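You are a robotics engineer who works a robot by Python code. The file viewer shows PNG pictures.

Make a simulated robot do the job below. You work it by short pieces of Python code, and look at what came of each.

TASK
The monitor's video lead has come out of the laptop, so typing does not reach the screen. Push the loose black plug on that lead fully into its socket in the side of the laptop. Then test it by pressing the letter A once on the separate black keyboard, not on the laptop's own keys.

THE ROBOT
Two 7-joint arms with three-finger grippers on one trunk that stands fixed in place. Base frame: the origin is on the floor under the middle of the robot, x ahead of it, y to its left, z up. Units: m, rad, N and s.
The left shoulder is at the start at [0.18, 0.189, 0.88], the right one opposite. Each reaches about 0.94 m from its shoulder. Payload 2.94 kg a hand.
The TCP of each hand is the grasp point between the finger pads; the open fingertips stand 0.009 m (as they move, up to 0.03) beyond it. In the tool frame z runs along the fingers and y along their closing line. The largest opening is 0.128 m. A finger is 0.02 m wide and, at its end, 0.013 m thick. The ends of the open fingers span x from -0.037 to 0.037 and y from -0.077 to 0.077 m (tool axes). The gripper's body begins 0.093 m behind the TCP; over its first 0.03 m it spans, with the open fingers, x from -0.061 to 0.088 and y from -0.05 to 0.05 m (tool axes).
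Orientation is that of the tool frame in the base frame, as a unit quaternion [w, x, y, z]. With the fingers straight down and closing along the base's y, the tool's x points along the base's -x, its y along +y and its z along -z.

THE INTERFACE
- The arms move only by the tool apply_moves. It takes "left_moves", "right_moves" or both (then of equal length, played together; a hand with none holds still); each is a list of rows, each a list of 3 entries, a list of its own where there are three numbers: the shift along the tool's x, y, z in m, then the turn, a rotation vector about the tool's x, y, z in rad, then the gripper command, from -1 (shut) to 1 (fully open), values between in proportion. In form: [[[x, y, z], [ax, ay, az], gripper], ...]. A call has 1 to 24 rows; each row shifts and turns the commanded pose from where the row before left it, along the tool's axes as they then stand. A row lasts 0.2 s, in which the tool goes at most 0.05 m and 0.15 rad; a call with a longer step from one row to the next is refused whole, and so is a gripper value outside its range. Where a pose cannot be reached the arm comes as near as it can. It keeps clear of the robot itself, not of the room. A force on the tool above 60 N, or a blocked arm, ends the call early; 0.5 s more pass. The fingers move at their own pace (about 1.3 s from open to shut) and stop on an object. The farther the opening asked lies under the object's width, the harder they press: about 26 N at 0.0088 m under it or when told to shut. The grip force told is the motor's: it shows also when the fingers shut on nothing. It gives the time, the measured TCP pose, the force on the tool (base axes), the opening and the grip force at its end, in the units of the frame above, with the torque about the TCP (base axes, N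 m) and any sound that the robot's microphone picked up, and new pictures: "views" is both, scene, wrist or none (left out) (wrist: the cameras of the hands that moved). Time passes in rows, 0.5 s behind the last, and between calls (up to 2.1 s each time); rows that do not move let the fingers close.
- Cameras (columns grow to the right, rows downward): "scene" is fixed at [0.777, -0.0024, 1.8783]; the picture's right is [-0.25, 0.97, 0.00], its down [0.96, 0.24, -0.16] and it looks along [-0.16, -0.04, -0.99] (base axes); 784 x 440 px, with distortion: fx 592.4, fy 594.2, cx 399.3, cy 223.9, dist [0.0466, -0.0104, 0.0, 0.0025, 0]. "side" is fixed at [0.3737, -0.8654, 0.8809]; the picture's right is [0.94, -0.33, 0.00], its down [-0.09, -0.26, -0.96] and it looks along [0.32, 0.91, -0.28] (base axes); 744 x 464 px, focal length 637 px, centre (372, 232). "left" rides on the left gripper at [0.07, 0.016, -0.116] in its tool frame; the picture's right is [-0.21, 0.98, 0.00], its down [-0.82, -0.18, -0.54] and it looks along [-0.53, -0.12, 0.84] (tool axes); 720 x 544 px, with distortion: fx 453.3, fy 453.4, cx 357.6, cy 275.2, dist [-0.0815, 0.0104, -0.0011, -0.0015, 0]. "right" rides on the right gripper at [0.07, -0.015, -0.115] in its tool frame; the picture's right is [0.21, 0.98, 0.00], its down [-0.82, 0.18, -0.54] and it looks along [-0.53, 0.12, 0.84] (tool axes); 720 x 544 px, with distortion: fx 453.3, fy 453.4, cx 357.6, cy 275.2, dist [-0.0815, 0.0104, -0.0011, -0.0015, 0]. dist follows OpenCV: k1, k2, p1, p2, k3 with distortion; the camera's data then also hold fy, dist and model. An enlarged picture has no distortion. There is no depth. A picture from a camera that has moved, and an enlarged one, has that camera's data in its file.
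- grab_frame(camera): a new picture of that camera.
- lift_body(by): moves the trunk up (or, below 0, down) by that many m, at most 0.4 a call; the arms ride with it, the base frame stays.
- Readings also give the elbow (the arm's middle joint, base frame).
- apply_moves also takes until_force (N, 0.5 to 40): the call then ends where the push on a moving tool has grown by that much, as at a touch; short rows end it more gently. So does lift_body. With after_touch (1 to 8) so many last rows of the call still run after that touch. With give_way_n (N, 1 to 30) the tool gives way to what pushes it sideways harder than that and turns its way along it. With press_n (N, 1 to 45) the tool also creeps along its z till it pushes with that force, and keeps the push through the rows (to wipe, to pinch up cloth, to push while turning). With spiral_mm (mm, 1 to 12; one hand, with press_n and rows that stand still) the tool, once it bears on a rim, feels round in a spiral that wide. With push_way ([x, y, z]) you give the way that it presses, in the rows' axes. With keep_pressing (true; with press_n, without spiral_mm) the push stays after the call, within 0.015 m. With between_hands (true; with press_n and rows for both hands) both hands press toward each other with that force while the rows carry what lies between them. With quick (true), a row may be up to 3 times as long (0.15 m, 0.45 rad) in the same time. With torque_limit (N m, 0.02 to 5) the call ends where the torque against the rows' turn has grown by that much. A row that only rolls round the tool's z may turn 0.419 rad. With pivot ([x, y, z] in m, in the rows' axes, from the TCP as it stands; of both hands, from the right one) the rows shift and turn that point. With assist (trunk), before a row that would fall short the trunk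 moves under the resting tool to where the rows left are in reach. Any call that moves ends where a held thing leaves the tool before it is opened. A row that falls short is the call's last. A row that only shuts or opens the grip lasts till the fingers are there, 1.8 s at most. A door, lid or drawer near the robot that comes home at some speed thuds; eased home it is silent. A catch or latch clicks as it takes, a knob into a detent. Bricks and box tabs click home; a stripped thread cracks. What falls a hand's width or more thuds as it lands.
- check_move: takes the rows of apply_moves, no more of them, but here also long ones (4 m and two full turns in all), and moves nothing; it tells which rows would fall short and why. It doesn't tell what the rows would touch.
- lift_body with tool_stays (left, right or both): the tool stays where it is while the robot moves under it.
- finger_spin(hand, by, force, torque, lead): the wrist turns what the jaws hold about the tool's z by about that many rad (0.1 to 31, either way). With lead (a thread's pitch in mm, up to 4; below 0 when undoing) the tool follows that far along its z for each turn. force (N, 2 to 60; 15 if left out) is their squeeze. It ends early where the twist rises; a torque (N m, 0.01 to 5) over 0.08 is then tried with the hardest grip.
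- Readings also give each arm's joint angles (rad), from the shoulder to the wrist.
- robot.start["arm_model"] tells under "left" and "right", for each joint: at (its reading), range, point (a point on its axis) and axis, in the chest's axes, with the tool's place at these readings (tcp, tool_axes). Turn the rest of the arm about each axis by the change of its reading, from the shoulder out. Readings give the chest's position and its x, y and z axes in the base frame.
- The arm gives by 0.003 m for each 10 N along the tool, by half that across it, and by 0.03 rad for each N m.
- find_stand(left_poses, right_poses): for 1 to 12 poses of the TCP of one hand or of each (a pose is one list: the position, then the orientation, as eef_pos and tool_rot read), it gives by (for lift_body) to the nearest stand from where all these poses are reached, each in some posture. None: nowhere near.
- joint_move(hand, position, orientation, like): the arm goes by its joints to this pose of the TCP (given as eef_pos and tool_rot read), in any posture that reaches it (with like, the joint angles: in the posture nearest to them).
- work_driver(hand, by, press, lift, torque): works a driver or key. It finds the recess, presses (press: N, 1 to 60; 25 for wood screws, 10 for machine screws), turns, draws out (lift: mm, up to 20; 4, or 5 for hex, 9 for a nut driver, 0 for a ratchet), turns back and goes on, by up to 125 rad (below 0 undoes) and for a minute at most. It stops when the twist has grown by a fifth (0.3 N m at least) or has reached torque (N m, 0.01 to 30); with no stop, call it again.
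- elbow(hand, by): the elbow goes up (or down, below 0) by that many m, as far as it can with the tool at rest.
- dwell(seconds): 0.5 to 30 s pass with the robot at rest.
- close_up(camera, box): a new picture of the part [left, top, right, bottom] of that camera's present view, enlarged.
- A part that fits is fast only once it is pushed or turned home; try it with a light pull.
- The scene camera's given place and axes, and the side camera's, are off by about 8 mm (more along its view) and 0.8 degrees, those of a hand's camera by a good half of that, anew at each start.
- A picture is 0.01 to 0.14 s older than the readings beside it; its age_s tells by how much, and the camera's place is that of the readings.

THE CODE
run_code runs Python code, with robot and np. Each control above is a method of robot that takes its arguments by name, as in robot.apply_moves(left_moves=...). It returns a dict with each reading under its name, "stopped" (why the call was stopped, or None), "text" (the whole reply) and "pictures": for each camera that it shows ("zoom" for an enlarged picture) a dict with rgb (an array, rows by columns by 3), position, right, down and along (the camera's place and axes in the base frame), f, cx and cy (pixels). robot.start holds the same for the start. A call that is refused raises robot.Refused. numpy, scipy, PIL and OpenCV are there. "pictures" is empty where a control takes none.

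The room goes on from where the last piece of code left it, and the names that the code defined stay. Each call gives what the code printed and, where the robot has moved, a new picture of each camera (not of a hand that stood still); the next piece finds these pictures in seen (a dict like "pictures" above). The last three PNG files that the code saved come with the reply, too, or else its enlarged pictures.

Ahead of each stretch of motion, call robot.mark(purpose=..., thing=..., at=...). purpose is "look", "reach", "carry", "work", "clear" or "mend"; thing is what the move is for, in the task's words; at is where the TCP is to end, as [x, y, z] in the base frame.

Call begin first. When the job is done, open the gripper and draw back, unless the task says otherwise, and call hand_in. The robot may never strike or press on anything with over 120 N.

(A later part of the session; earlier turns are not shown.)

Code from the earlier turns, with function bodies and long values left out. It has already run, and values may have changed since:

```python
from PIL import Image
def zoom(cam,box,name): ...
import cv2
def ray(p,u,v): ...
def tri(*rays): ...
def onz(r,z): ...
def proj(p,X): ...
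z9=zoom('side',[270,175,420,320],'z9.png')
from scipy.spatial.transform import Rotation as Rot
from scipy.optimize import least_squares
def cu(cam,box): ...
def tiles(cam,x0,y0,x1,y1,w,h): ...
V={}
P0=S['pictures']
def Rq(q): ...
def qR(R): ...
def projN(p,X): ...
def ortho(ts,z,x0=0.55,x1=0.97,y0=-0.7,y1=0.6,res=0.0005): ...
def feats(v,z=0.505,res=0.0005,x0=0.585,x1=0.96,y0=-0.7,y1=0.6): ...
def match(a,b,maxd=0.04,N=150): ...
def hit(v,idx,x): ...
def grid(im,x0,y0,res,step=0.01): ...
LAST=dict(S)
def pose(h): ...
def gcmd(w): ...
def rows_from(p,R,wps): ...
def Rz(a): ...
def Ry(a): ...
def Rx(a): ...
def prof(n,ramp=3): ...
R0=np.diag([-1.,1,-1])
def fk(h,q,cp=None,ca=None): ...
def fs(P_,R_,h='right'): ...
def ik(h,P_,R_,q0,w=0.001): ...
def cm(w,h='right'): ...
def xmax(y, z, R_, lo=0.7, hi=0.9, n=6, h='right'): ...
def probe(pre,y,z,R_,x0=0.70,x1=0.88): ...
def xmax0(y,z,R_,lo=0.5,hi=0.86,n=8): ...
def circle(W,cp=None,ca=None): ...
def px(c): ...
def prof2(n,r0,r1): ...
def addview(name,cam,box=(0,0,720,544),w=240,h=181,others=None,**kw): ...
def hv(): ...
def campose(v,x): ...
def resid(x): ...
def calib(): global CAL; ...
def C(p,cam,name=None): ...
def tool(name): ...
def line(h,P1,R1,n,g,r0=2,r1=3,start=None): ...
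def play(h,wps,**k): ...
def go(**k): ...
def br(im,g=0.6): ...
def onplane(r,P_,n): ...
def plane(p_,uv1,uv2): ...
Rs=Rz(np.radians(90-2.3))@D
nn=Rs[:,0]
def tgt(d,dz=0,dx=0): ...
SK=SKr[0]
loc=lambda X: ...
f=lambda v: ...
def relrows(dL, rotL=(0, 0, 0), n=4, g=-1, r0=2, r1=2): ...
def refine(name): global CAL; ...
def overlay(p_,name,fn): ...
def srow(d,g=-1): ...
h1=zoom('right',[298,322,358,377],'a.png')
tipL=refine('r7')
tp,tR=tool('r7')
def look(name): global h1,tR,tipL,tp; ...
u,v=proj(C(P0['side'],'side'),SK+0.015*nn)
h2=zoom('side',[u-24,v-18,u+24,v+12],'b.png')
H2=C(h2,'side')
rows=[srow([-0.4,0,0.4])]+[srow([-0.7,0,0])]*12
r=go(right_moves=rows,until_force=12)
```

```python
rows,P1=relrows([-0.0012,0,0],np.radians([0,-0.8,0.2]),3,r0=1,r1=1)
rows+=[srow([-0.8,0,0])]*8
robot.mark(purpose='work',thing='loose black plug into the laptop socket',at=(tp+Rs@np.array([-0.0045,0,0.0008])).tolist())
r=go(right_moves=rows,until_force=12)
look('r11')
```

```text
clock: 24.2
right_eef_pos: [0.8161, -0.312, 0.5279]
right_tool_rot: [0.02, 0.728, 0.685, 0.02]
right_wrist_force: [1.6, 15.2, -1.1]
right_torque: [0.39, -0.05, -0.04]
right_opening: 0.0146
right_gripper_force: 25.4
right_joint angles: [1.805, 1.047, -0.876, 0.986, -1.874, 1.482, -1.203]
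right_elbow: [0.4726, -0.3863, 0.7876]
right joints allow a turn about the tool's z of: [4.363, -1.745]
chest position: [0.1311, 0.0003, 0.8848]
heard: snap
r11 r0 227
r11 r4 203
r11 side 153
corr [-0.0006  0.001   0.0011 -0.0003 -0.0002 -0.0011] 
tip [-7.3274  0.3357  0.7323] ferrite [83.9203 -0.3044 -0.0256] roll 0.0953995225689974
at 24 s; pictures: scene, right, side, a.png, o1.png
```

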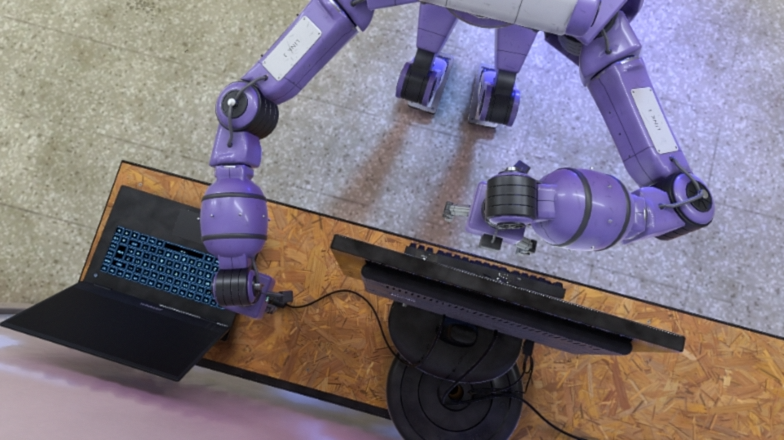

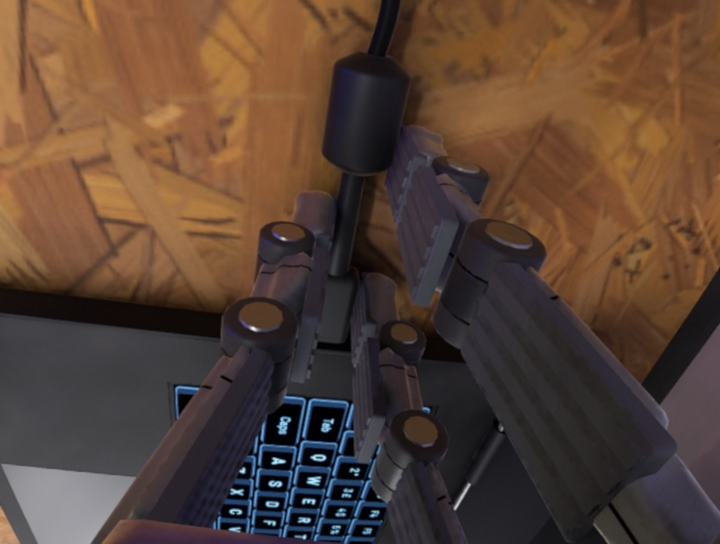

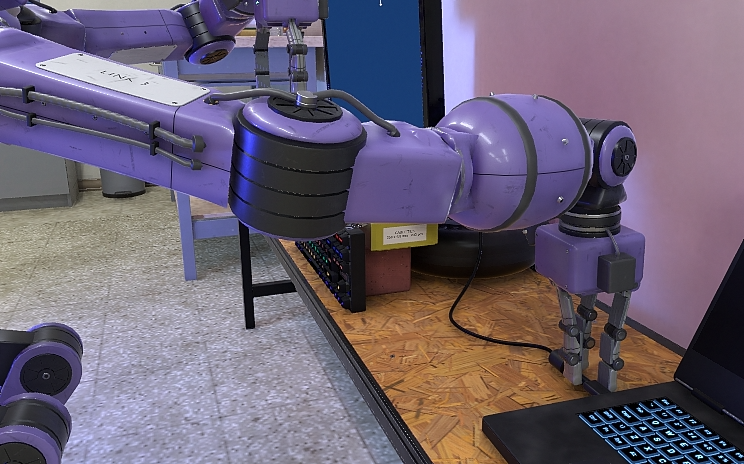

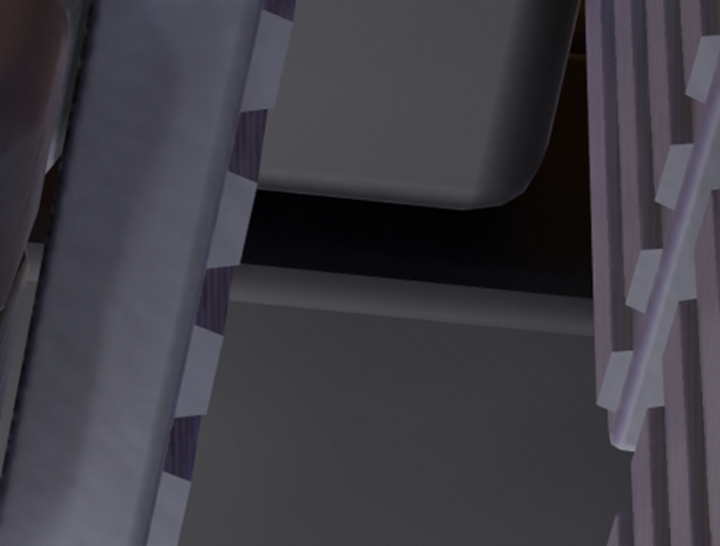

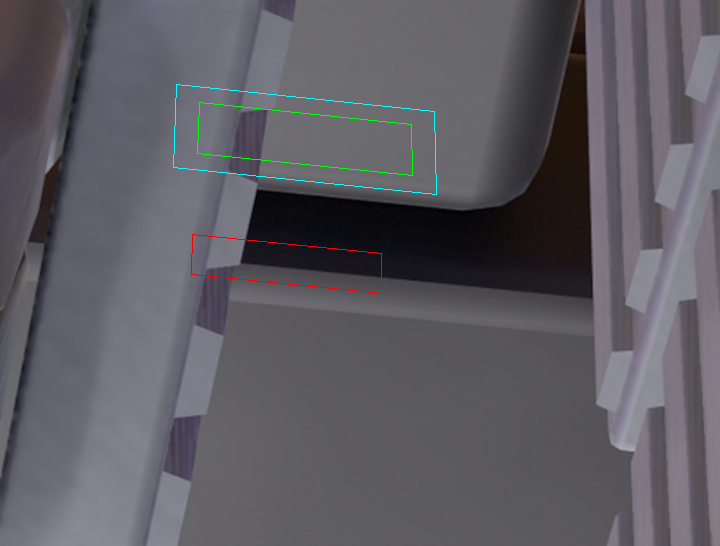

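```python
rows,P1=relrows([0.0072,0,0],np.radians([0,0.8,0]),4,r0=1,r1=2)
rows+=[srow([0,0,0])]*2
robot.mark(purpose='work',thing='black plug in the laptop socket (light pull check)',at=(tp+Rs@np.array([0.0005,0,0])).tolist())
r=go(right_moves=rows)
look('r12')
```

```text
clock: 25.5
right_eef_pos: [0.8163, -0.3121, 0.528]
right_tool_rot: [0.02, 0.729, 0.684, 0.02]
right_wrist_force: [1.0, 3.6, -1.1]
right_mean force: [0.4, 3.63, -0.05]
right_torque: [0.08, -0.01, -0.04]
right_opening: 0.0146
right_gripper_force: 26.0
right_joint angles: [1.803, 1.045, -0.874, 0.984, -1.874, 1.482, -1.199]
right_elbow: [0.4751, -0.385, 0.7868]
right joints allow a turn about the tool's z of: [4.363, -1.745]
chest position: [0.131, -0.0001, 0.8849]
r12 r0 213
r12 r4 199
r12 side 155
corr [-0.001  -0.0008  0.001  -0.0003 -0.0018 -0.0013] 
tip [-7.334   0.3287  0.7524] ferrite [83.9121  0.0855 -0.3535] roll 0.076294745150832
at 26 s; pictures: scene, side, a.png, o1.png
```

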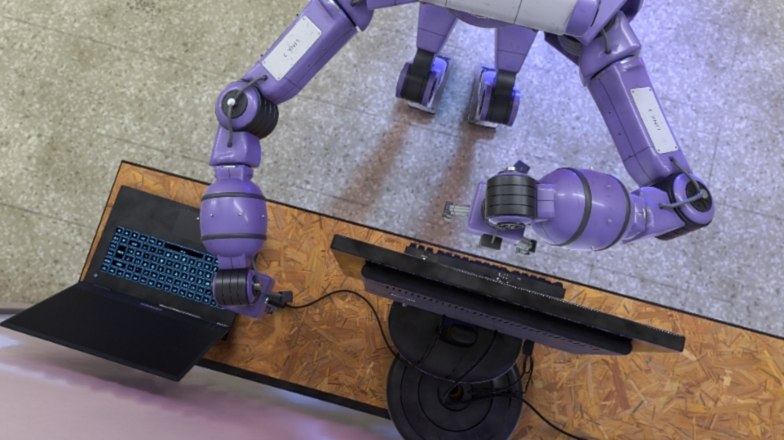

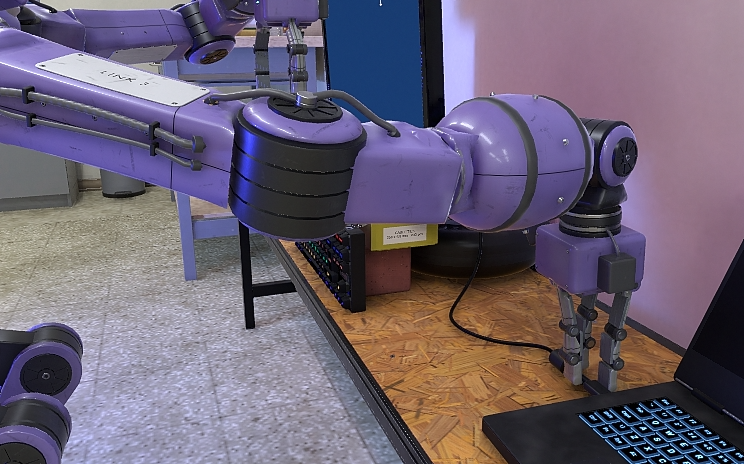

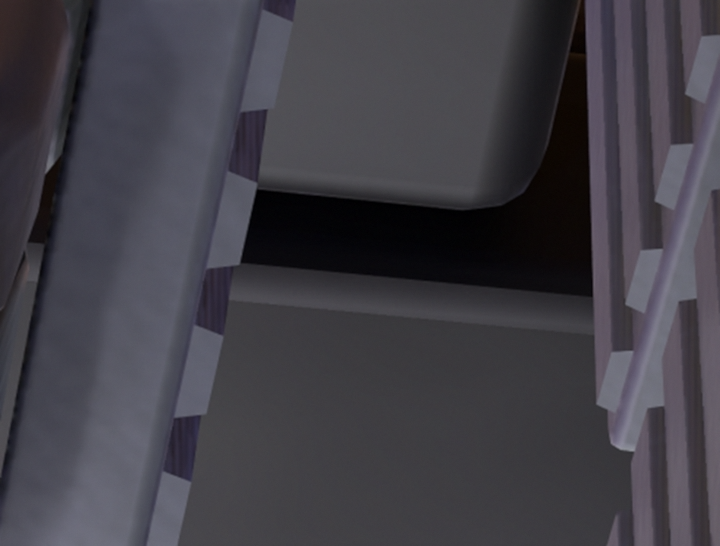

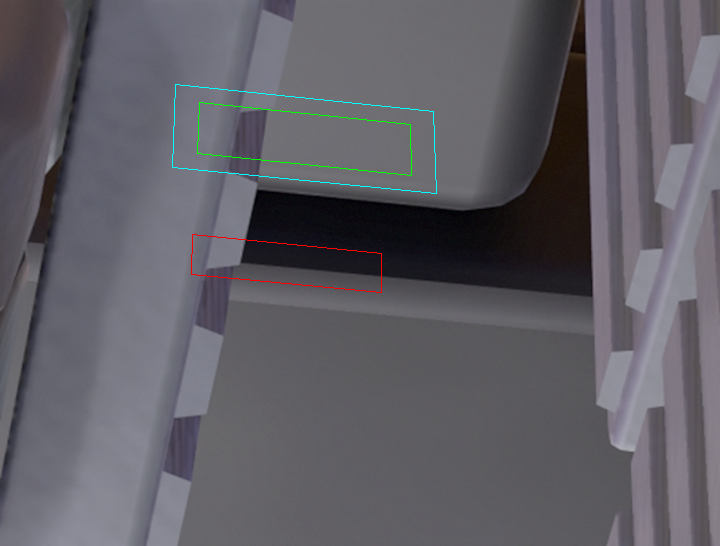

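```python
rows=[srow([1.8,0,0])]*2+[srow([0,0,0])]*3
r=go(right_moves=rows)
look('r13')
kb=zoom('side',[285,215,385,320],'b.png')
```

```text
clock: 26.6
right_eef_pos: [0.8163, -0.3118, 0.5275]
right_tool_rot: [0.023, 0.73, 0.683, 0.017]
right_wrist_force: [1.3, -2.7, -0.4]
right_mean force: [1.39, -3.26, -0.74]
right_torque: [-0.08, -0.04, 0.03]
right_opening: 0.0144
right_gripper_force: 25.8
right_joint angles: [1.805, 1.044, -0.878, 0.99, -1.883, 1.484, -1.19]
right_elbow: [0.4741, -0.3876, 0.7841]
right joints allow a turn about the tool's z of: [4.363, -1.745]
chest position: [0.1316, 0.0003, 0.8857]
r13 r0 227
r13 r4 223
r13 side 170
corr [-0.0024  0.0011  0.0015 -0.0004  0.0008  0.0012] 
tip [-7.3223  0.2977  0.7164] ferrite [83.9302  0.0744  0.4827] roll 0.038702833601483175
at 27 s; pictures: scene, side, a.png, o1.png, b.png
```

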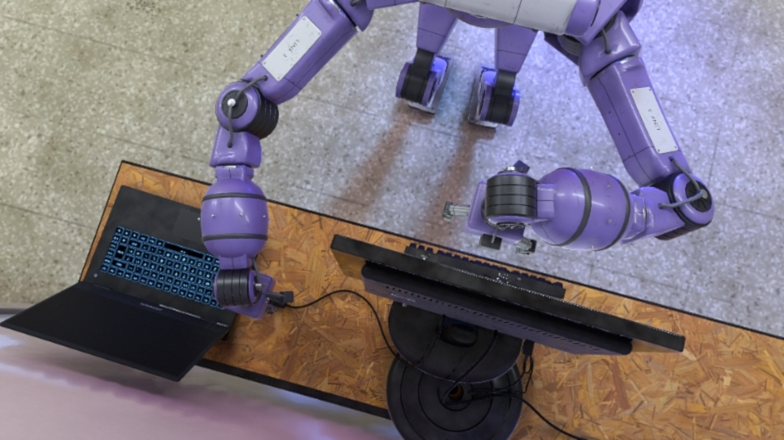

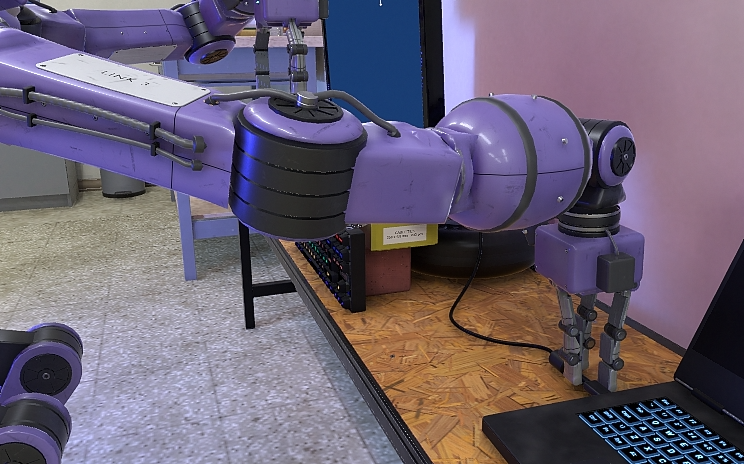

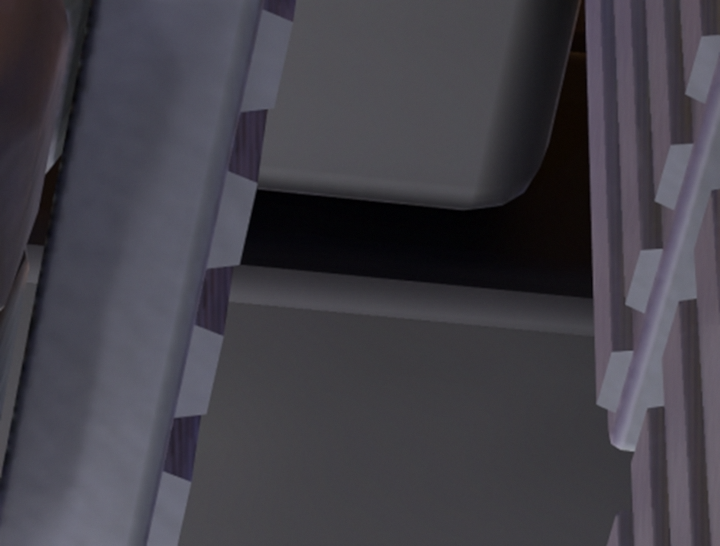

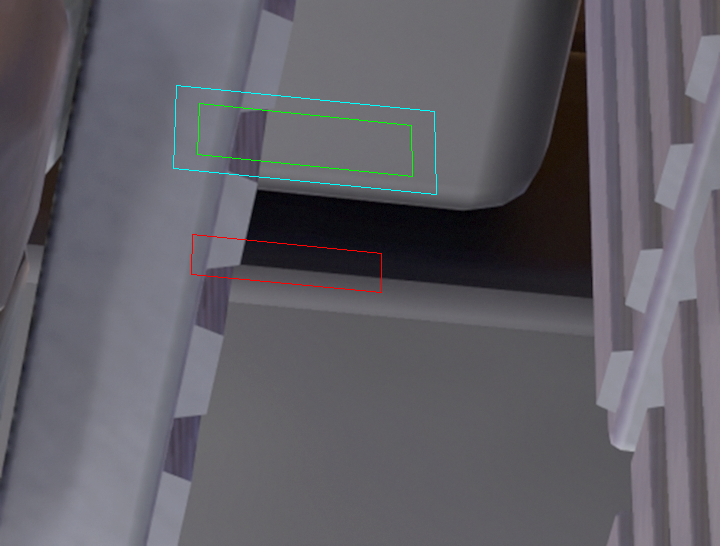

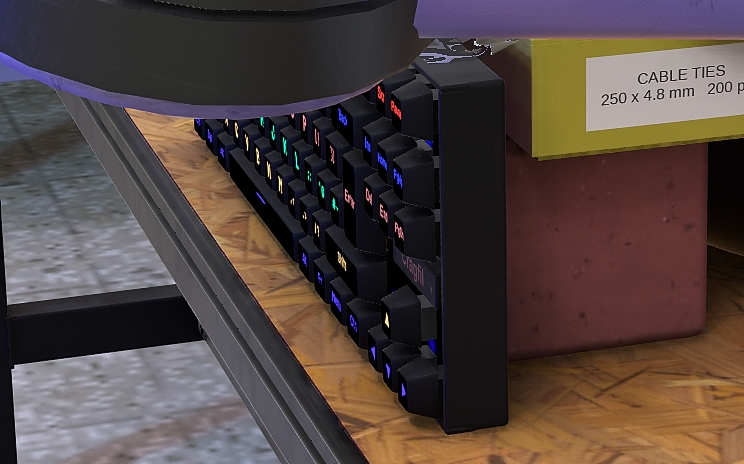

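```python
k1=C(zoom('left',[400,90,560,180],'a.png'),'left','l0')
k2=C(cu('left',[175,90,560,250]),'left','l0')
KB=C(kb,'side');Z9=C(z9,'side')
def front(p_,x,y0=0.35,y1=-0.05,z0=0.64,z1=0.48,res=0.0003):
    ys=np.arange(y0,y1,-res);zs=np.arange(z0,z1,-res);Zz,Yy=np.meshgrid(zs,ys,indexing='ij')
    u,v,d=projN(p_,np.stack([np.full_like(Yy,x),Yy,Zz],-1))
    im=br(cv2.remap(p_['rgb'],u.astype(np.float32),v.astype(np.float32),cv2.INTER_LINEAR),0.7)
    for y in np.arange(np.ceil(y1/.02)*.02,y0,0.02): c_=int((y0-y)/res);cv2.line(im,(c_,14),(c_,24),(0,255,0));cv2.putText(im,'%.2f'%y,(c_-14,12),0,0.4,(255,255,255))
    for z in np.arange(np.ceil(z1/.02)*.02,z0,0.02): r_=int((z0-z)/res);cv2.line(im,(34,r_),(44,r_),(0,255,0));cv2.putText(im,'%.2f'%z,(0,r_+4),0,0.4,(255,255,255))
    return im
Image.fromarray(np.vstack([front(p_,0.616) for p_ in (k2,KB)])).save('o1.png')
sc=[C(t,'scene') for t in V['scene']['t']]
Image.fromarray(grid(br(ortho(sc,0.61,0.58,0.68,-0.06,0.35,0.0003)),0.58,-0.06,0.0003,0.02)).save('o2.png')
print('table edge',onz(ray(C(P0['left'],'left','l0'),560,55),0.497),onz(ray(C(P0['left'],'left','l0'),560,68),0.497))
```

```text
table edge [0.5847 0.2997 0.497 ] [0.5956 0.2997 0.497 ]
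at 27 s; pictures: a.png, o1.png, o2.png
```

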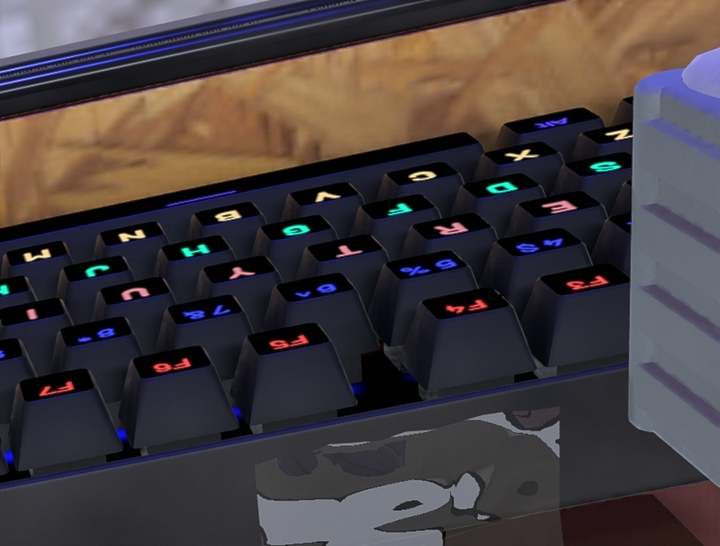

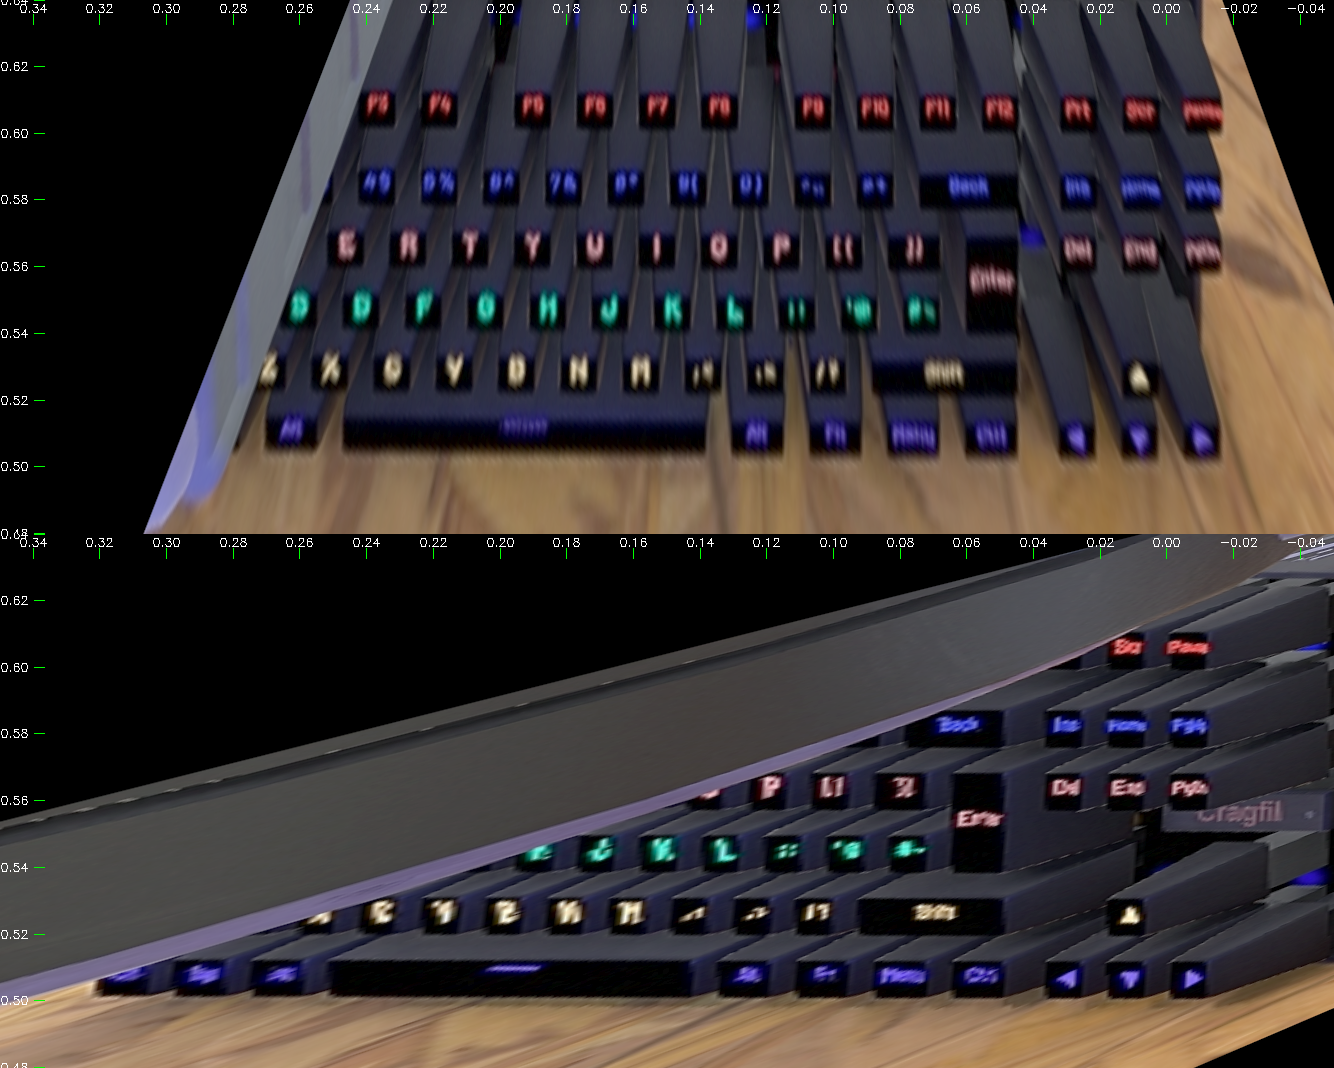

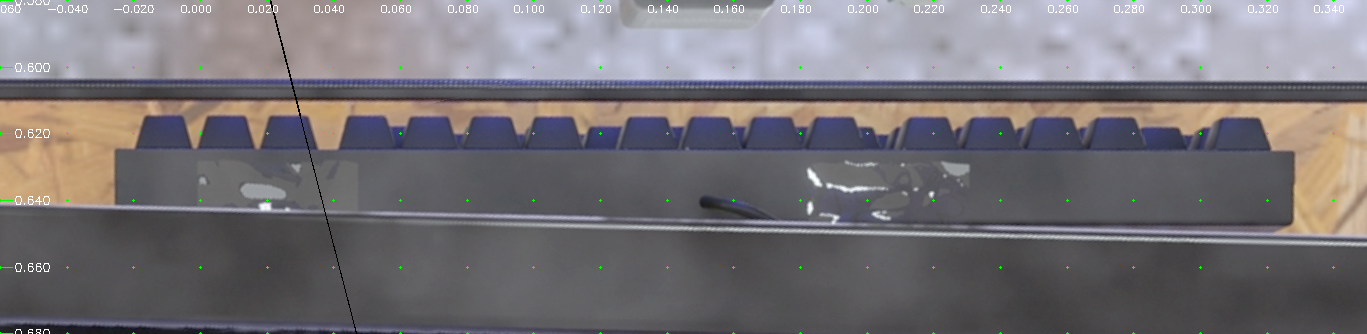

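```python
KA=np.array([0.6155,0.2785,0.546]);FT=np.array([-0.0365,0.070,0.006])
def kpose(pit,roll,d):
    R_=Rx(np.radians(-roll))@Ry(np.radians(-pit))@R0
    return KA-[d,0,0]-R_@FT,R_
for pit in (42,):
    for roll in (0,15,30,45,60,90):
        P1,R1=kpose(pit,roll,0.03)
        w=line('left',P1,R1,18,1,4,5)
        q,e=ik('left',P1,R1,np.array(LAST['left_joint angles']))
        print(pit,roll,P1,P1-0.238*R1[:,2],q,cm(w+[(*kpose(pit,roll,-0.006),1)],'left')['text'])
pR,RR=pose('right')
def bez(ps,t):
    ps=[np.array(x,float) for x in ps]
    while len(ps)>1: ps=[a*(1-t)+b*t for a,b in zip(ps,ps[1:])]
    return ps[0]
g=gcmd(0.05);p1=pR+[0,-0.0016,0]
PR=np.array([0.60,-0.37,0.76])
wR=[(p1,RR,-1),(p1,RR,g)]+[(bez([p1,p1+[0,0,0.12],[0.72,-0.335,0.68],PR],t),RR,g) for t in prof2(16,4,4)]
print(np.array([x[0] for x in wR]));print(cm(wR)['text'])
```

```text
42 0 [0.5544 0.2085 0.526 ] [0.3951 0.2085 0.7029] [ 0.8099  1.2891 -0.4877  2.486  -2.8623  1.3518 -1.8547] every row is in reach
42 15 [0.5544 0.2057 0.5448] [0.3951 0.2515 0.7157] [ 0.8113  1.5844 -0.5717  2.4952 -2.8623  0.9543 -1.4566] every row is in reach
42 30 [0.5544 0.2079 0.5637] [0.3951 0.2963 0.7169] [ 0.4292  0.8117  0.216   2.4387 -2.3747  1.0909 -2.3411] every row is in reach
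42 45 [0.5544 0.2149 0.5814] [0.3951 0.34   0.7064] [ 0.4385  0.5841  0.4182  2.3693 -2.0566  1.1285 -2.562 ] left hand would fall short: row 15, 16, 17, 18 (row 15: joint 4, 5 at its end (1 is at the shoulder); short by 0.013 m and 0.052 rad; another posture of the arm reaches the last pose; with assist the robot looks for a place from which the rows are in reach)
42 60 [0.5544 0.2262 0.5966] [0.3951 0.3794 0.6851] [ 0.4906  0.4128  0.5786  2.2755 -1.7953  1.2167 -2.6835] left hand would fall short: row 14, 15, 16, 17, 18 (row 14: the arm would meet the robot's body; short by 0.011 m and 0.052 rad; another posture of the arm reaches the last pose; with assist the robot looks for a place from which the rows are in reach)
42 90 [0.5544 0.2585 0.616 ] [0.3951 0.4354 0.616 ] [ 0.6067  0.2144  0.7985  2.0454 -1.4079  1.3594 -2.7228] left hand would fall short: row 11, 12, 13, 14, 15, 16, 17, 18, 19 (row 11: the arm would meet the robot's body; short by 0.005 m and 0.035 rad; another posture of the arm reaches the last pose; with assist the robot looks for a place from which the rows are in reach)
[[ 0.8163 -0.3134  0.5275]
 [ 0.8163 -0.3134  0.5275]
 [ 0.8162 -0.3134  0.5343]
 [ 0.8154 -0.3136  0.5474]
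 [ 0.8126 -0.3143  0.5658]
 [ 0.8061 -0.3157  0.588 ]
 [ 0.7968 -0.3179  0.608 ]
 [ 0.7847 -0.3208  0.6263]
 [ 0.7701 -0.3244  0.643 ]
 [ 0.7531 -0.3286  0.6587]
 [ 0.7341 -0.3334  0.6737]
 [ 0.7131 -0.3388  0.6884]
 [ 0.6904 -0.3448  0.7031]
 [ 0.6661 -0.3514  0.7182]
 [ 0.6405 -0.3584  0.734 ]
 [ 0.6205 -0.3641  0.7466]
 [ 0.6069 -0.368   0.7554]
 [ 0.6    -0.37    0.76  ]]
every row is in reach
at 27 s; pictures: scene, side
```

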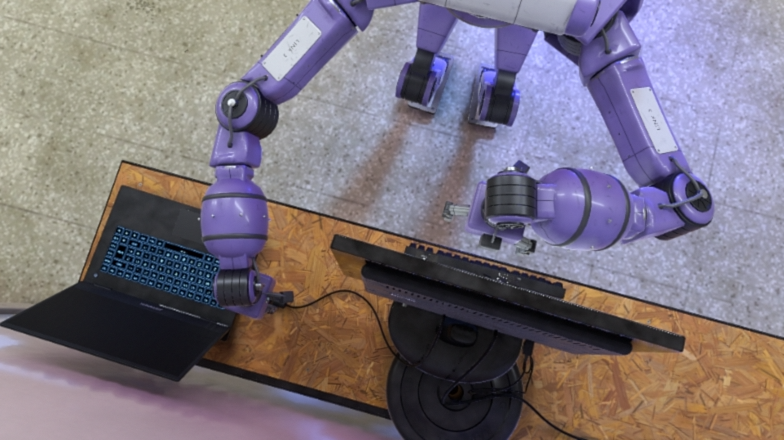

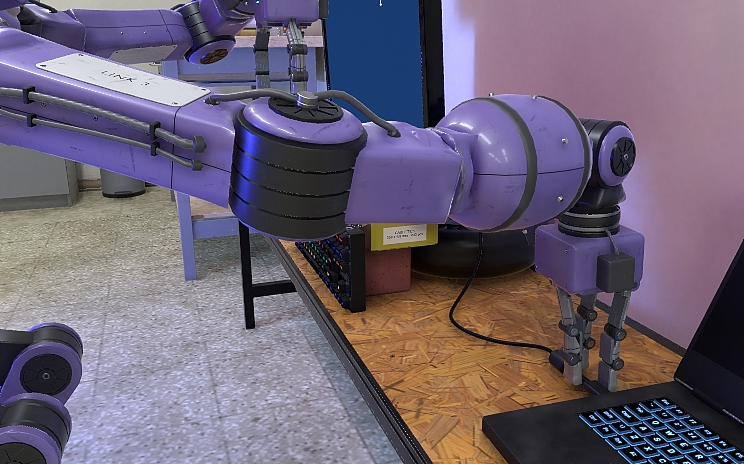

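```python
def rows_from(p,R,wps):
    rows=[]
    for P_,R_,g in wps:
        rows.append([np.round(R.T@(P_-p),6).tolist(),np.round(Rot.from_matrix(R.T@R_).as_rotvec(),6).tolist(),float(g)]);p,R=P_,R_
    return rows
robot.mark(purpose='clear',thing='black plug',at=PR.tolist())
r=play('right',wR)
a=zoom('scene',[228,272,298,322],'a.png')
b=zoom('side',[300,0,460,150],'b.png')
kb=zoom('side',[285,180,345,260],'c.png')
```

```text
clock: 31.2
right_eef_pos: [0.6008, -0.3686, 0.7587]
right_tool_rot: [0.024, 0.73, 0.683, 0.018]
right_wrist_force: [-0.2, 0.0, -0.5]
right_torque: [0.02, 0.0, 0.02]
right_opening: 0.0505
right_gripper_force: 0.2
right_joint angles: [1.639, 1.812, -0.599, 1.881, -1.384, 1.679, -0.904]
right_elbow: [0.2984, -0.5309, 0.9391]
right joints allow a turn about the tool's z of: [3.84, -2.094]
chest position: [0.1314, 0.0004, 0.8857]
at 31 s; pictures: scene, right, side, a.png, b.png, c.png
```

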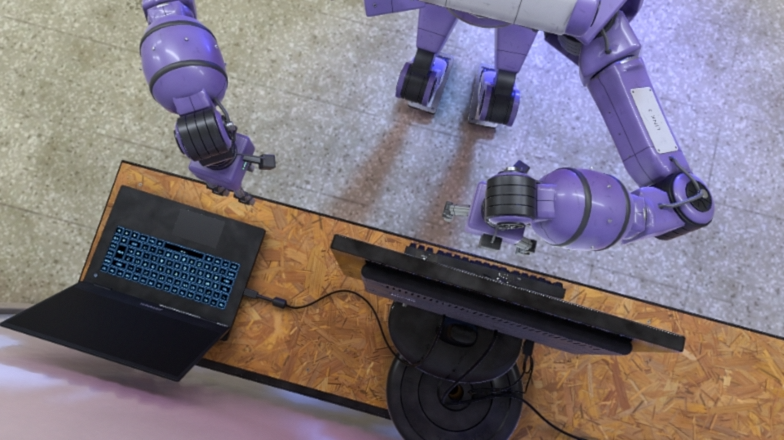

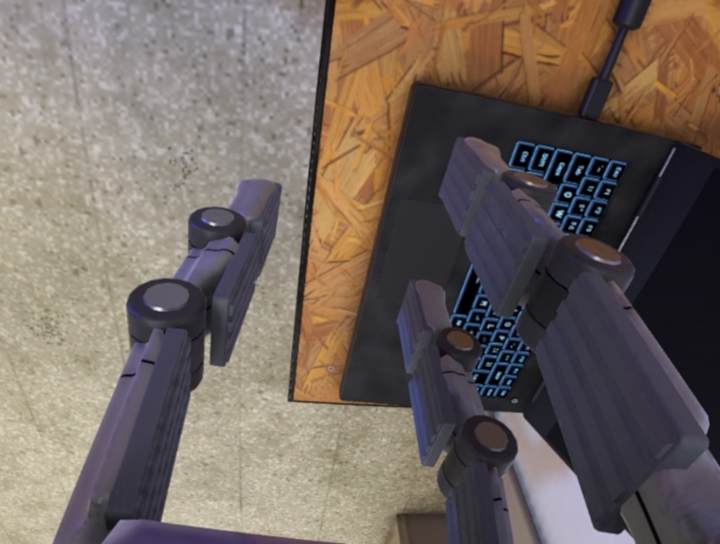

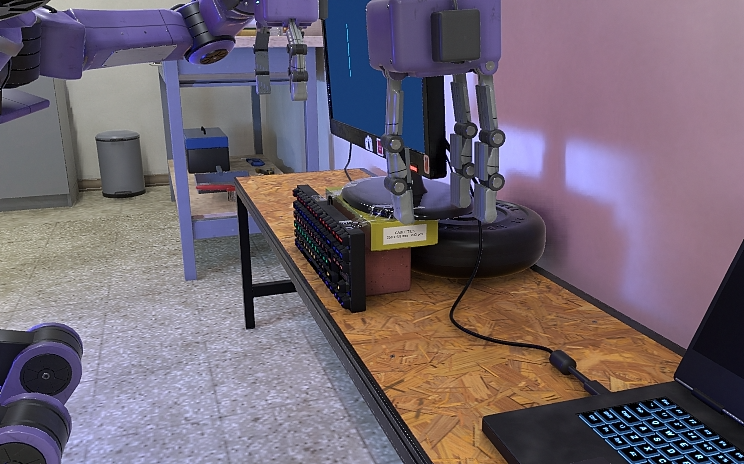

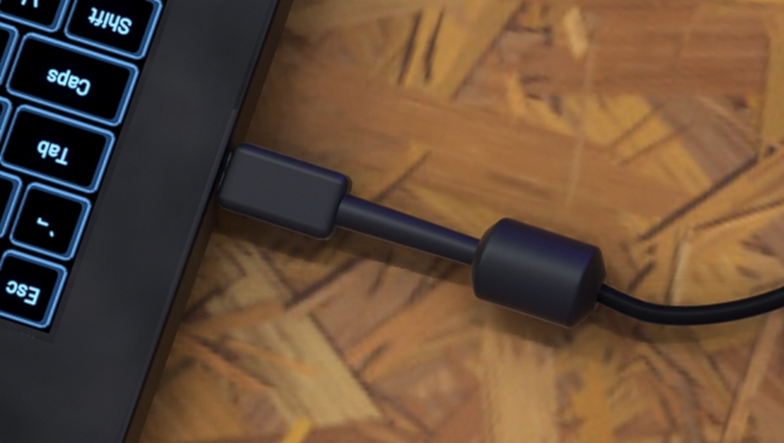

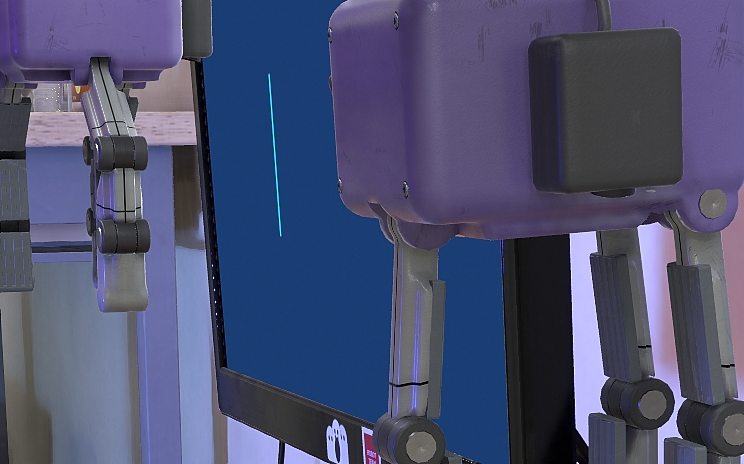

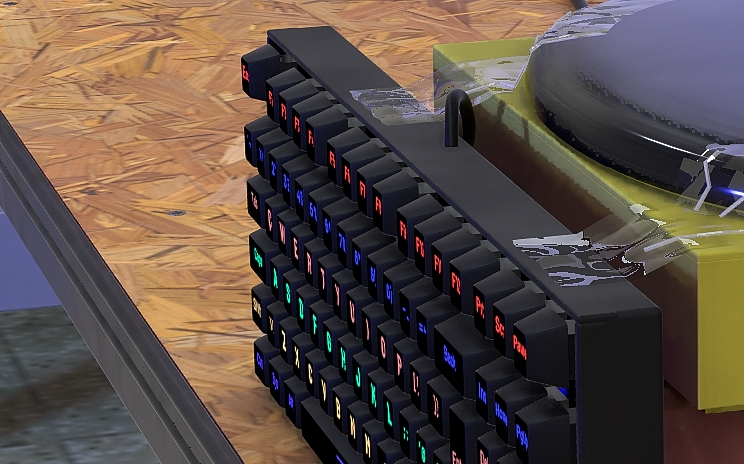

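```python
KB=C(kb,'side')
Sk=tri(ray(KB,288,295),ray(k1,605,167));Dk=tri(ray(KB,301,311),ray(k1,501,187));Fk=tri(ray(KB,315,326),ray(k1,398,209));print(Sk,Dk,Fk)
print(onplane(ray(KB,275,279),Sk[0],np.array([1.,0,0])))
KA=Sk[0]+[0,0.0187,0]
P1,R1=kpose(41,25,0.025)
w=line('left',P1,R1,16,1,4,5)
print(cm(w+[(*kpose(41,25,-0.008),1)],'left')['text'])
ptsT=np.array([[-0.037,0.07,0.009],[0.017,0.07,0.009],[0.037,0.077,0.009],[-0.01,-0.07,0.009],[-0.061,0.05,-0.093],[-0.065,0,-0.15]])
for P_,R_,g in w[1::2]: print((P_+ptsT@R_.T)[:,[0,2]].ravel().round(3))
```

```text
(array([0.6164, 0.2614, 0.5455]), [0.0007335270474183658, 0.0007335270474184472]) (array([0.6163, 0.2427, 0.5454]), [0.0006527064567954817, 0.000652706456795349]) (array([0.6163, 0.2237, 0.5459]), [0.0006073591295593218, 0.0006073591295594])
[0.6164 0.2837 0.5446]
every row is in reach
[0.609 0.781 0.555 0.779 0.535 0.778 0.583 0.784 0.629 0.885 0.631 0.943]
[0.606 0.746 0.553 0.739 0.533 0.735 0.583 0.755 0.616 0.852 0.613 0.913]
[0.604 0.706 0.551 0.693 0.532 0.687 0.583 0.721 0.602 0.812 0.593 0.876]
[0.601 0.665 0.551 0.647 0.532 0.638 0.581 0.688 0.587 0.771 0.572 0.836]
[0.599 0.625 0.551 0.601 0.533 0.59  0.58  0.654 0.573 0.728 0.551 0.793]
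[0.596 0.584 0.552 0.556 0.535 0.543 0.577 0.621 0.559 0.683 0.531 0.747]
[0.594 0.556 0.553 0.525 0.537 0.511 0.575 0.597 0.549 0.65  0.517 0.714]
[0.594 0.544 0.553 0.512 0.538 0.497 0.573 0.587 0.545 0.636 0.511 0.699]
at 31 s; pictures: scene, side
```

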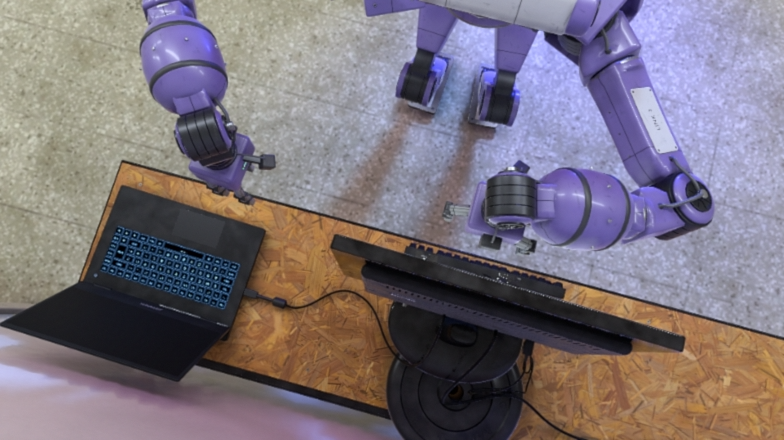

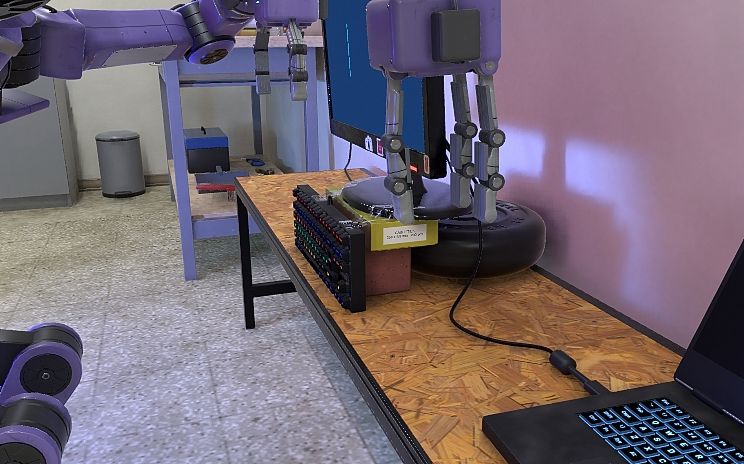

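```python
robot.mark(purpose='reach',thing='letter A on the separate black keyboard',at=P1.tolist())
r=play('left',w)
u,v=proj(C(P0['side'],'side'),KA-[0.015,0,0])
f2=zoom('side',[u-32,v-24,u+32,v+16],'b.png')
gl=robot.grab_frame(camera='left')['pictures']['left']
u2,v2=proj(C(gl,'left'),KA-[0.012,0,0])
f1=zoom('left',[u2-80,v2-60,u2+80,v2+60],'a.png')
```

```text
clock: 34.9
left_eef_pos: [0.5613, 0.2095, 0.5597]
left_tool_rot: [0.343, -0.072, 0.915, -0.201]
left_wrist_force: [0.1, 0.2, 0.7]
left_torque: [0.03, -0.01, -0.02]
left_opening: 0.1276
left_gripper_force: 0.0
left_joint angles: [0.675, 1.709, -0.44, 2.445, -2.848, 0.675, -1.295]
left_elbow: [0.2545, 0.5505, 0.8633]
left joints allow a turn about the tool's z of: [1.745, -5.061]
chest position: [0.1316, 0.0004, 0.8852]
at 35 s; pictures: scene, left, side, b.png, a.png
```

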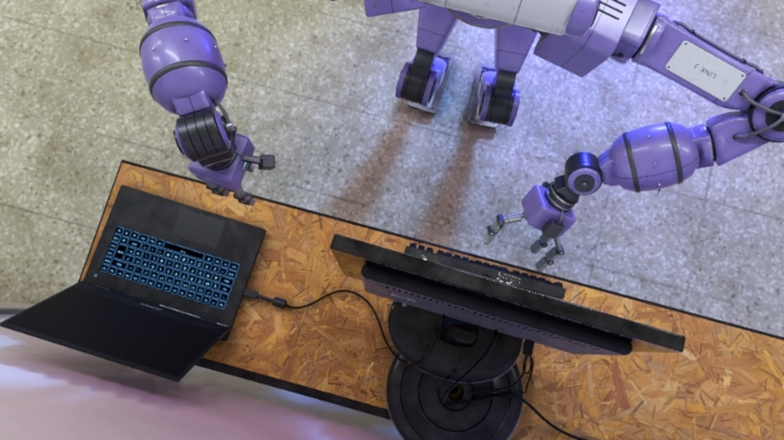

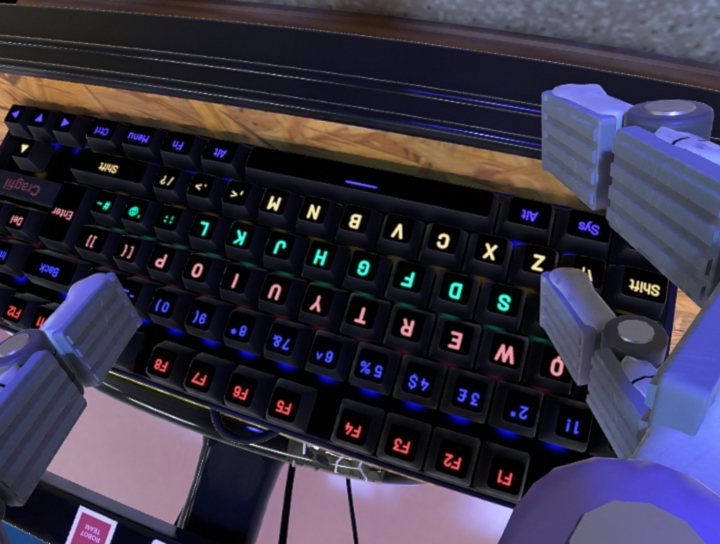

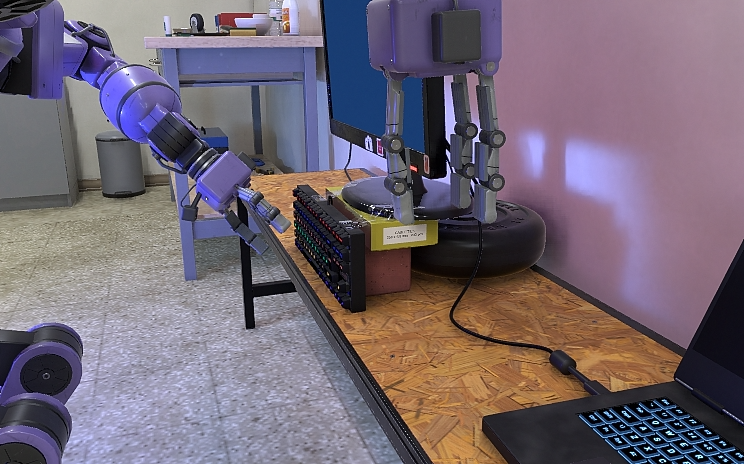

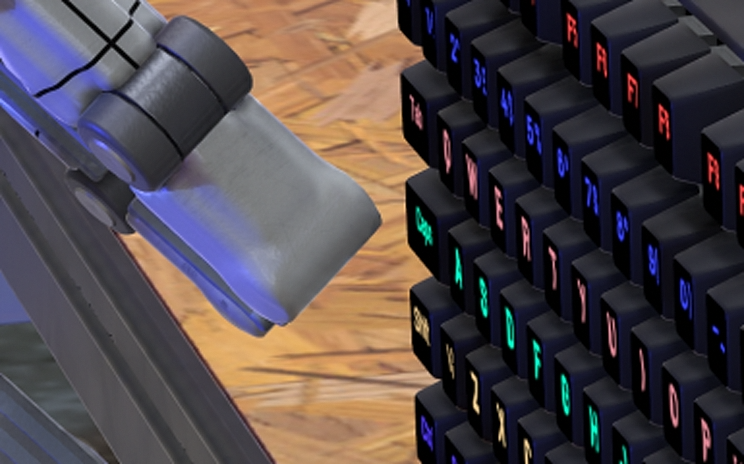

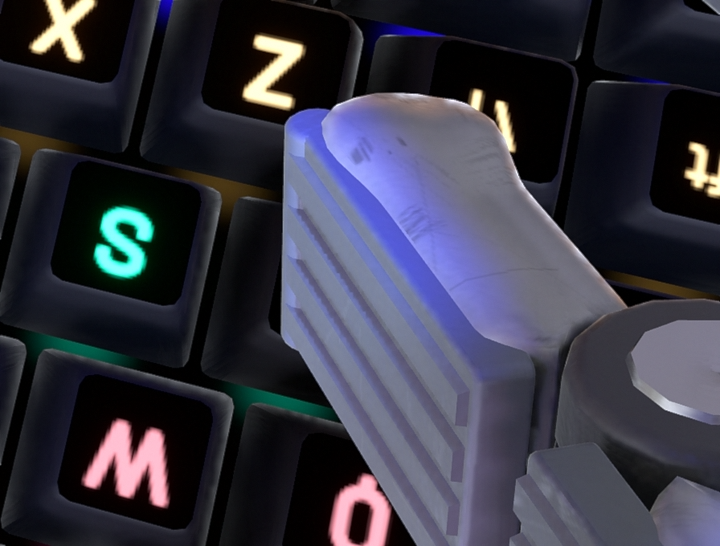

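```python
keys={'S':(505,303,1,0),'D':(456,291,2,0),'F':(409,280,3,0),'G':(364,268,4,0),'H':(320,258,5,0),'K':(240,238,7,0),
'W':(505,354,0.75,1),'E':(455,340,1.75,1),'R':(407,327,2.75,1),'U':(275,292,5.75,1),'O':(197,270,7.75,1),
'Z':(538,263,0.5,-1),'X':(490,252,1.5,-1),'C':(443,241,2.5,-1),'B':(355,221,4.5,-1),'N':(314,212,5.5,-1),'M':(274,203,6.5,-1)}
im=gl['rgb'].max(2).astype(float)
def cen(u,v,r=13):
    m=im[v-r:v+r+1,u-r:u+r+1]>150;ys,xs=np.nonzero(m);return u-r+(xs.min()+xs.max())/2,v-r+(ys.min()+ys.max())/2
uv=np.array([cen(k[0],k[1]) for k in keys.values()])
Kc=np.array([[gl['f'],0,gl['cx']],[0,gl['fy'],gl['cy']],[0,0,1]])
pit=0.0188
X=np.array([KA+[0,-k[2]*pit,k[3]*pit] for k in keys.values()])
GL=C(gl,'left');Rc=np.stack([GL['right'],GL['down'],GL['along']],1)
def cam_(e,p_=gl):
    R_=Rot.from_rotvec(e[3:]).as_matrix()@Rc;q=dict(p_);q.update(position=GL['position']+e[:3],right=R_[:,0],down=R_[:,1],along=R_[:,2]);return q
sol=least_squares(lambda e:np.r_[np.array([proj(cam_(e),x) for x in X]).ravel()-uv.ravel(),e/np.array([.005]*3+[.006]*3)*0.5],np.zeros(6),x_scale=0.001)
print(sol.x,np.std(sol.fun))
F1=cam_(sol.x,f1)
u,v=proj(C(P0['scene'],'scene'),KA-[0.025,0,0])
f3=zoom('scene',[u-28,v-22,u+28,v+18],'b.png');F3=C(f3,'scene')
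pl,Rl=pose('left')
G_=C(f1,'left')
for uv_ in [(285,118),(283,342),(470,103)]:
    o,d=ray(G_,*uv_);print(onplane((Rl.T@(o-pl),Rl.T@d),np.array([0,0.0638,0]),np.array([0,1.,0])))
for uv_ in [(542,93),(543,170),(116,274),(141,320)]:
    o,d=ray(GL,*uv_);print(onz((Rl.T@(o-pl),Rl.T@d),0.008))
```

```text
[ 0.0037 -0.0001 -0.0003 -0.01   -0.0005 -0.0062] 0.764024472193888
[-0.0246  0.0638  0.0125]
[-0.0468  0.0638  0.0123]
[-0.0045  0.0638 -0.0172]
[0.0341 0.0625 0.008 ]
[0.0132 0.0626 0.008 ]
[ 0.0066 -0.0694  0.008 ]
[-0.012  -0.0699  0.008 ]
at 35 s; pictures: b.png
```

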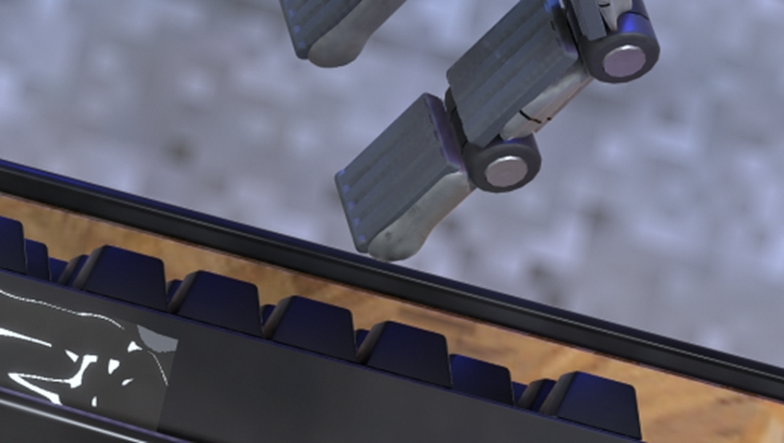

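```python
ca=tri(ray(F1,285,118),ray(F3,335,174));cb=tri(ray(F1,283,342),ray(F3,355,249));print(ca,cb,np.linalg.norm(ca[0]-cb[0]))
print(Rl.T@(ca[0]-pl),Rl.T@(cb[0]-pl))
lead=cb[0]+0.0062*Rl[:,1];print(lead,KA-lead)
print('scene: F keys',[onz(ray(F3,*t),0.611) for t in [(132,252),(227,277),(322,303),(419,329),(608,379)]])
print('hand: F1',onplane(ray(cam_(sol.x),*cen(506,479)),KA,np.array([1.,0,0])),'F3',onplane(ray(cam_(sol.x),*cen(403,446)),KA,np.array([1.,0,0])))
print('lead by scene',onz(ray(F3,383,260),lead[2]))
```

```text
(array([0.5802, 0.2665, 0.5428]), [0.00020366581327077997, 0.000203665813270834]) (array([0.5957, 0.2718, 0.555 ]), [0.0005767823348205386, 0.0005767823348205383]) 0.020404606042170263
[-0.0195  0.059   0.0058] [-0.0399  0.0588  0.0059]
[0.5957 0.2774 0.5524] [ 0.0208  0.0027 -0.0069]
scene: F keys [array([0.6152, 0.2181, 0.611 ]), array([0.6152, 0.237 , 0.611 ]), array([0.6153, 0.2559, 0.611 ]), array([0.6153, 0.2751, 0.611 ]), array([0.6153, 0.3126, 0.611 ])]
hand: F1 [0.6164 0.2755 0.606 ] F3 [0.6164 0.2381 0.6064]
lead by scene [0.5961 0.2777 0.5524]
at 35 s; pictures: none, as the robot has not moved
```

```python
th=tri(ray(C(f2,'side'),265,335),ray(cam_(sol.x),116,274));pred=cb[0]+Rl@np.array([0.047,-0.1276,0]);print(th,pred)
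assert abs(th[0][2]-pred[2])<0.003
d=np.array([0.0148,0.0025,-0.0065])
w=line('left',pl+d,Rl,4,1,2,2)
print(cm(w+[(pl+d+[0.013,0,0],Rl,1)],'left')['text'])
robot.mark(purpose='reach',thing='letter A on the separate black keyboard',at=(pl+d).tolist())
r=play('left',w)
cq=cam_(sol.x);LEADC=np.stack([cq['right'],cq['down'],cq['along']])@(lead-cq['position'])
gl=robot.grab_frame(camera='left')['pictures']['left'];GL=C(gl,'left');Rc=np.stack([GL['right'],GL['down'],GL['along']],1)
im=gl['rgb'].max(2).astype(float)
e0=sol.x.copy()
names=list(keys);vis=gl['rgb'].copy();uvs=[];Xs=[]
for n_,x in zip(names,X):
    u_,v_=proj(cam_(e0,gl),x)
    if u_>522 or u_<165: continue
    c_=cen(int(u_),int(v_),15);uvs.append(c_);Xs.append(x);cv2.circle(vis,(int(c_[0]),int(c_[1])),2,(255,0,0),-1)
sol=least_squares(lambda e:np.r_[np.array([proj(cam_(e,gl),x) for x in Xs]).ravel()-np.ravel(uvs),(e-e0)/np.array([.002]*3+[.003]*3)*0.5],e0,x_scale=0.001)
cq=cam_(sol.x,gl);lead2=cq['position']+np.stack([cq['right'],cq['down'],cq['along']],1)@LEADC
print(sol.x,np.std(sol.fun),'key - fingertip',KA-lead2)
f3=zoom('scene',[u-28,v-18,u+28,v+22],'b.png')
Image.fromarray(vis).save('a.png')
```

```text
(array([0.5589, 0.1454, 0.5794]), [0.0009569202572721182, 0.0009569202572721299]) [0.5594 0.1432 0.5801]
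every row is in reach
clock: 36.0
left_eef_pos: [0.5756, 0.2113, 0.5526]
left_tool_rot: [0.341, -0.073, 0.915, -0.2]
left_wrist_force: [-0.5, 0.1, -0.2]
left_torque: [-0.03, 0.0, -0.02]
left_opening: 0.1276
left_gripper_force: 0.1
left_joint angles: [0.646, 1.614, -0.367, 2.393, -2.747, 0.688, -1.452]
left_elbow: [0.248, 0.5515, 0.8329]
left joints allow a turn about the tool's z of: [1.745, -4.712]
chest position: [0.1316, 0.0004, 0.8855]
[ 0.0035  0.     -0.0006 -0.0073 -0.0004 -0.0055] 0.4504892531988033 key - fingertip [0.0076 0.0005 0.0002]
at 36 s; pictures: scene, left, side, b.png, a.png
```

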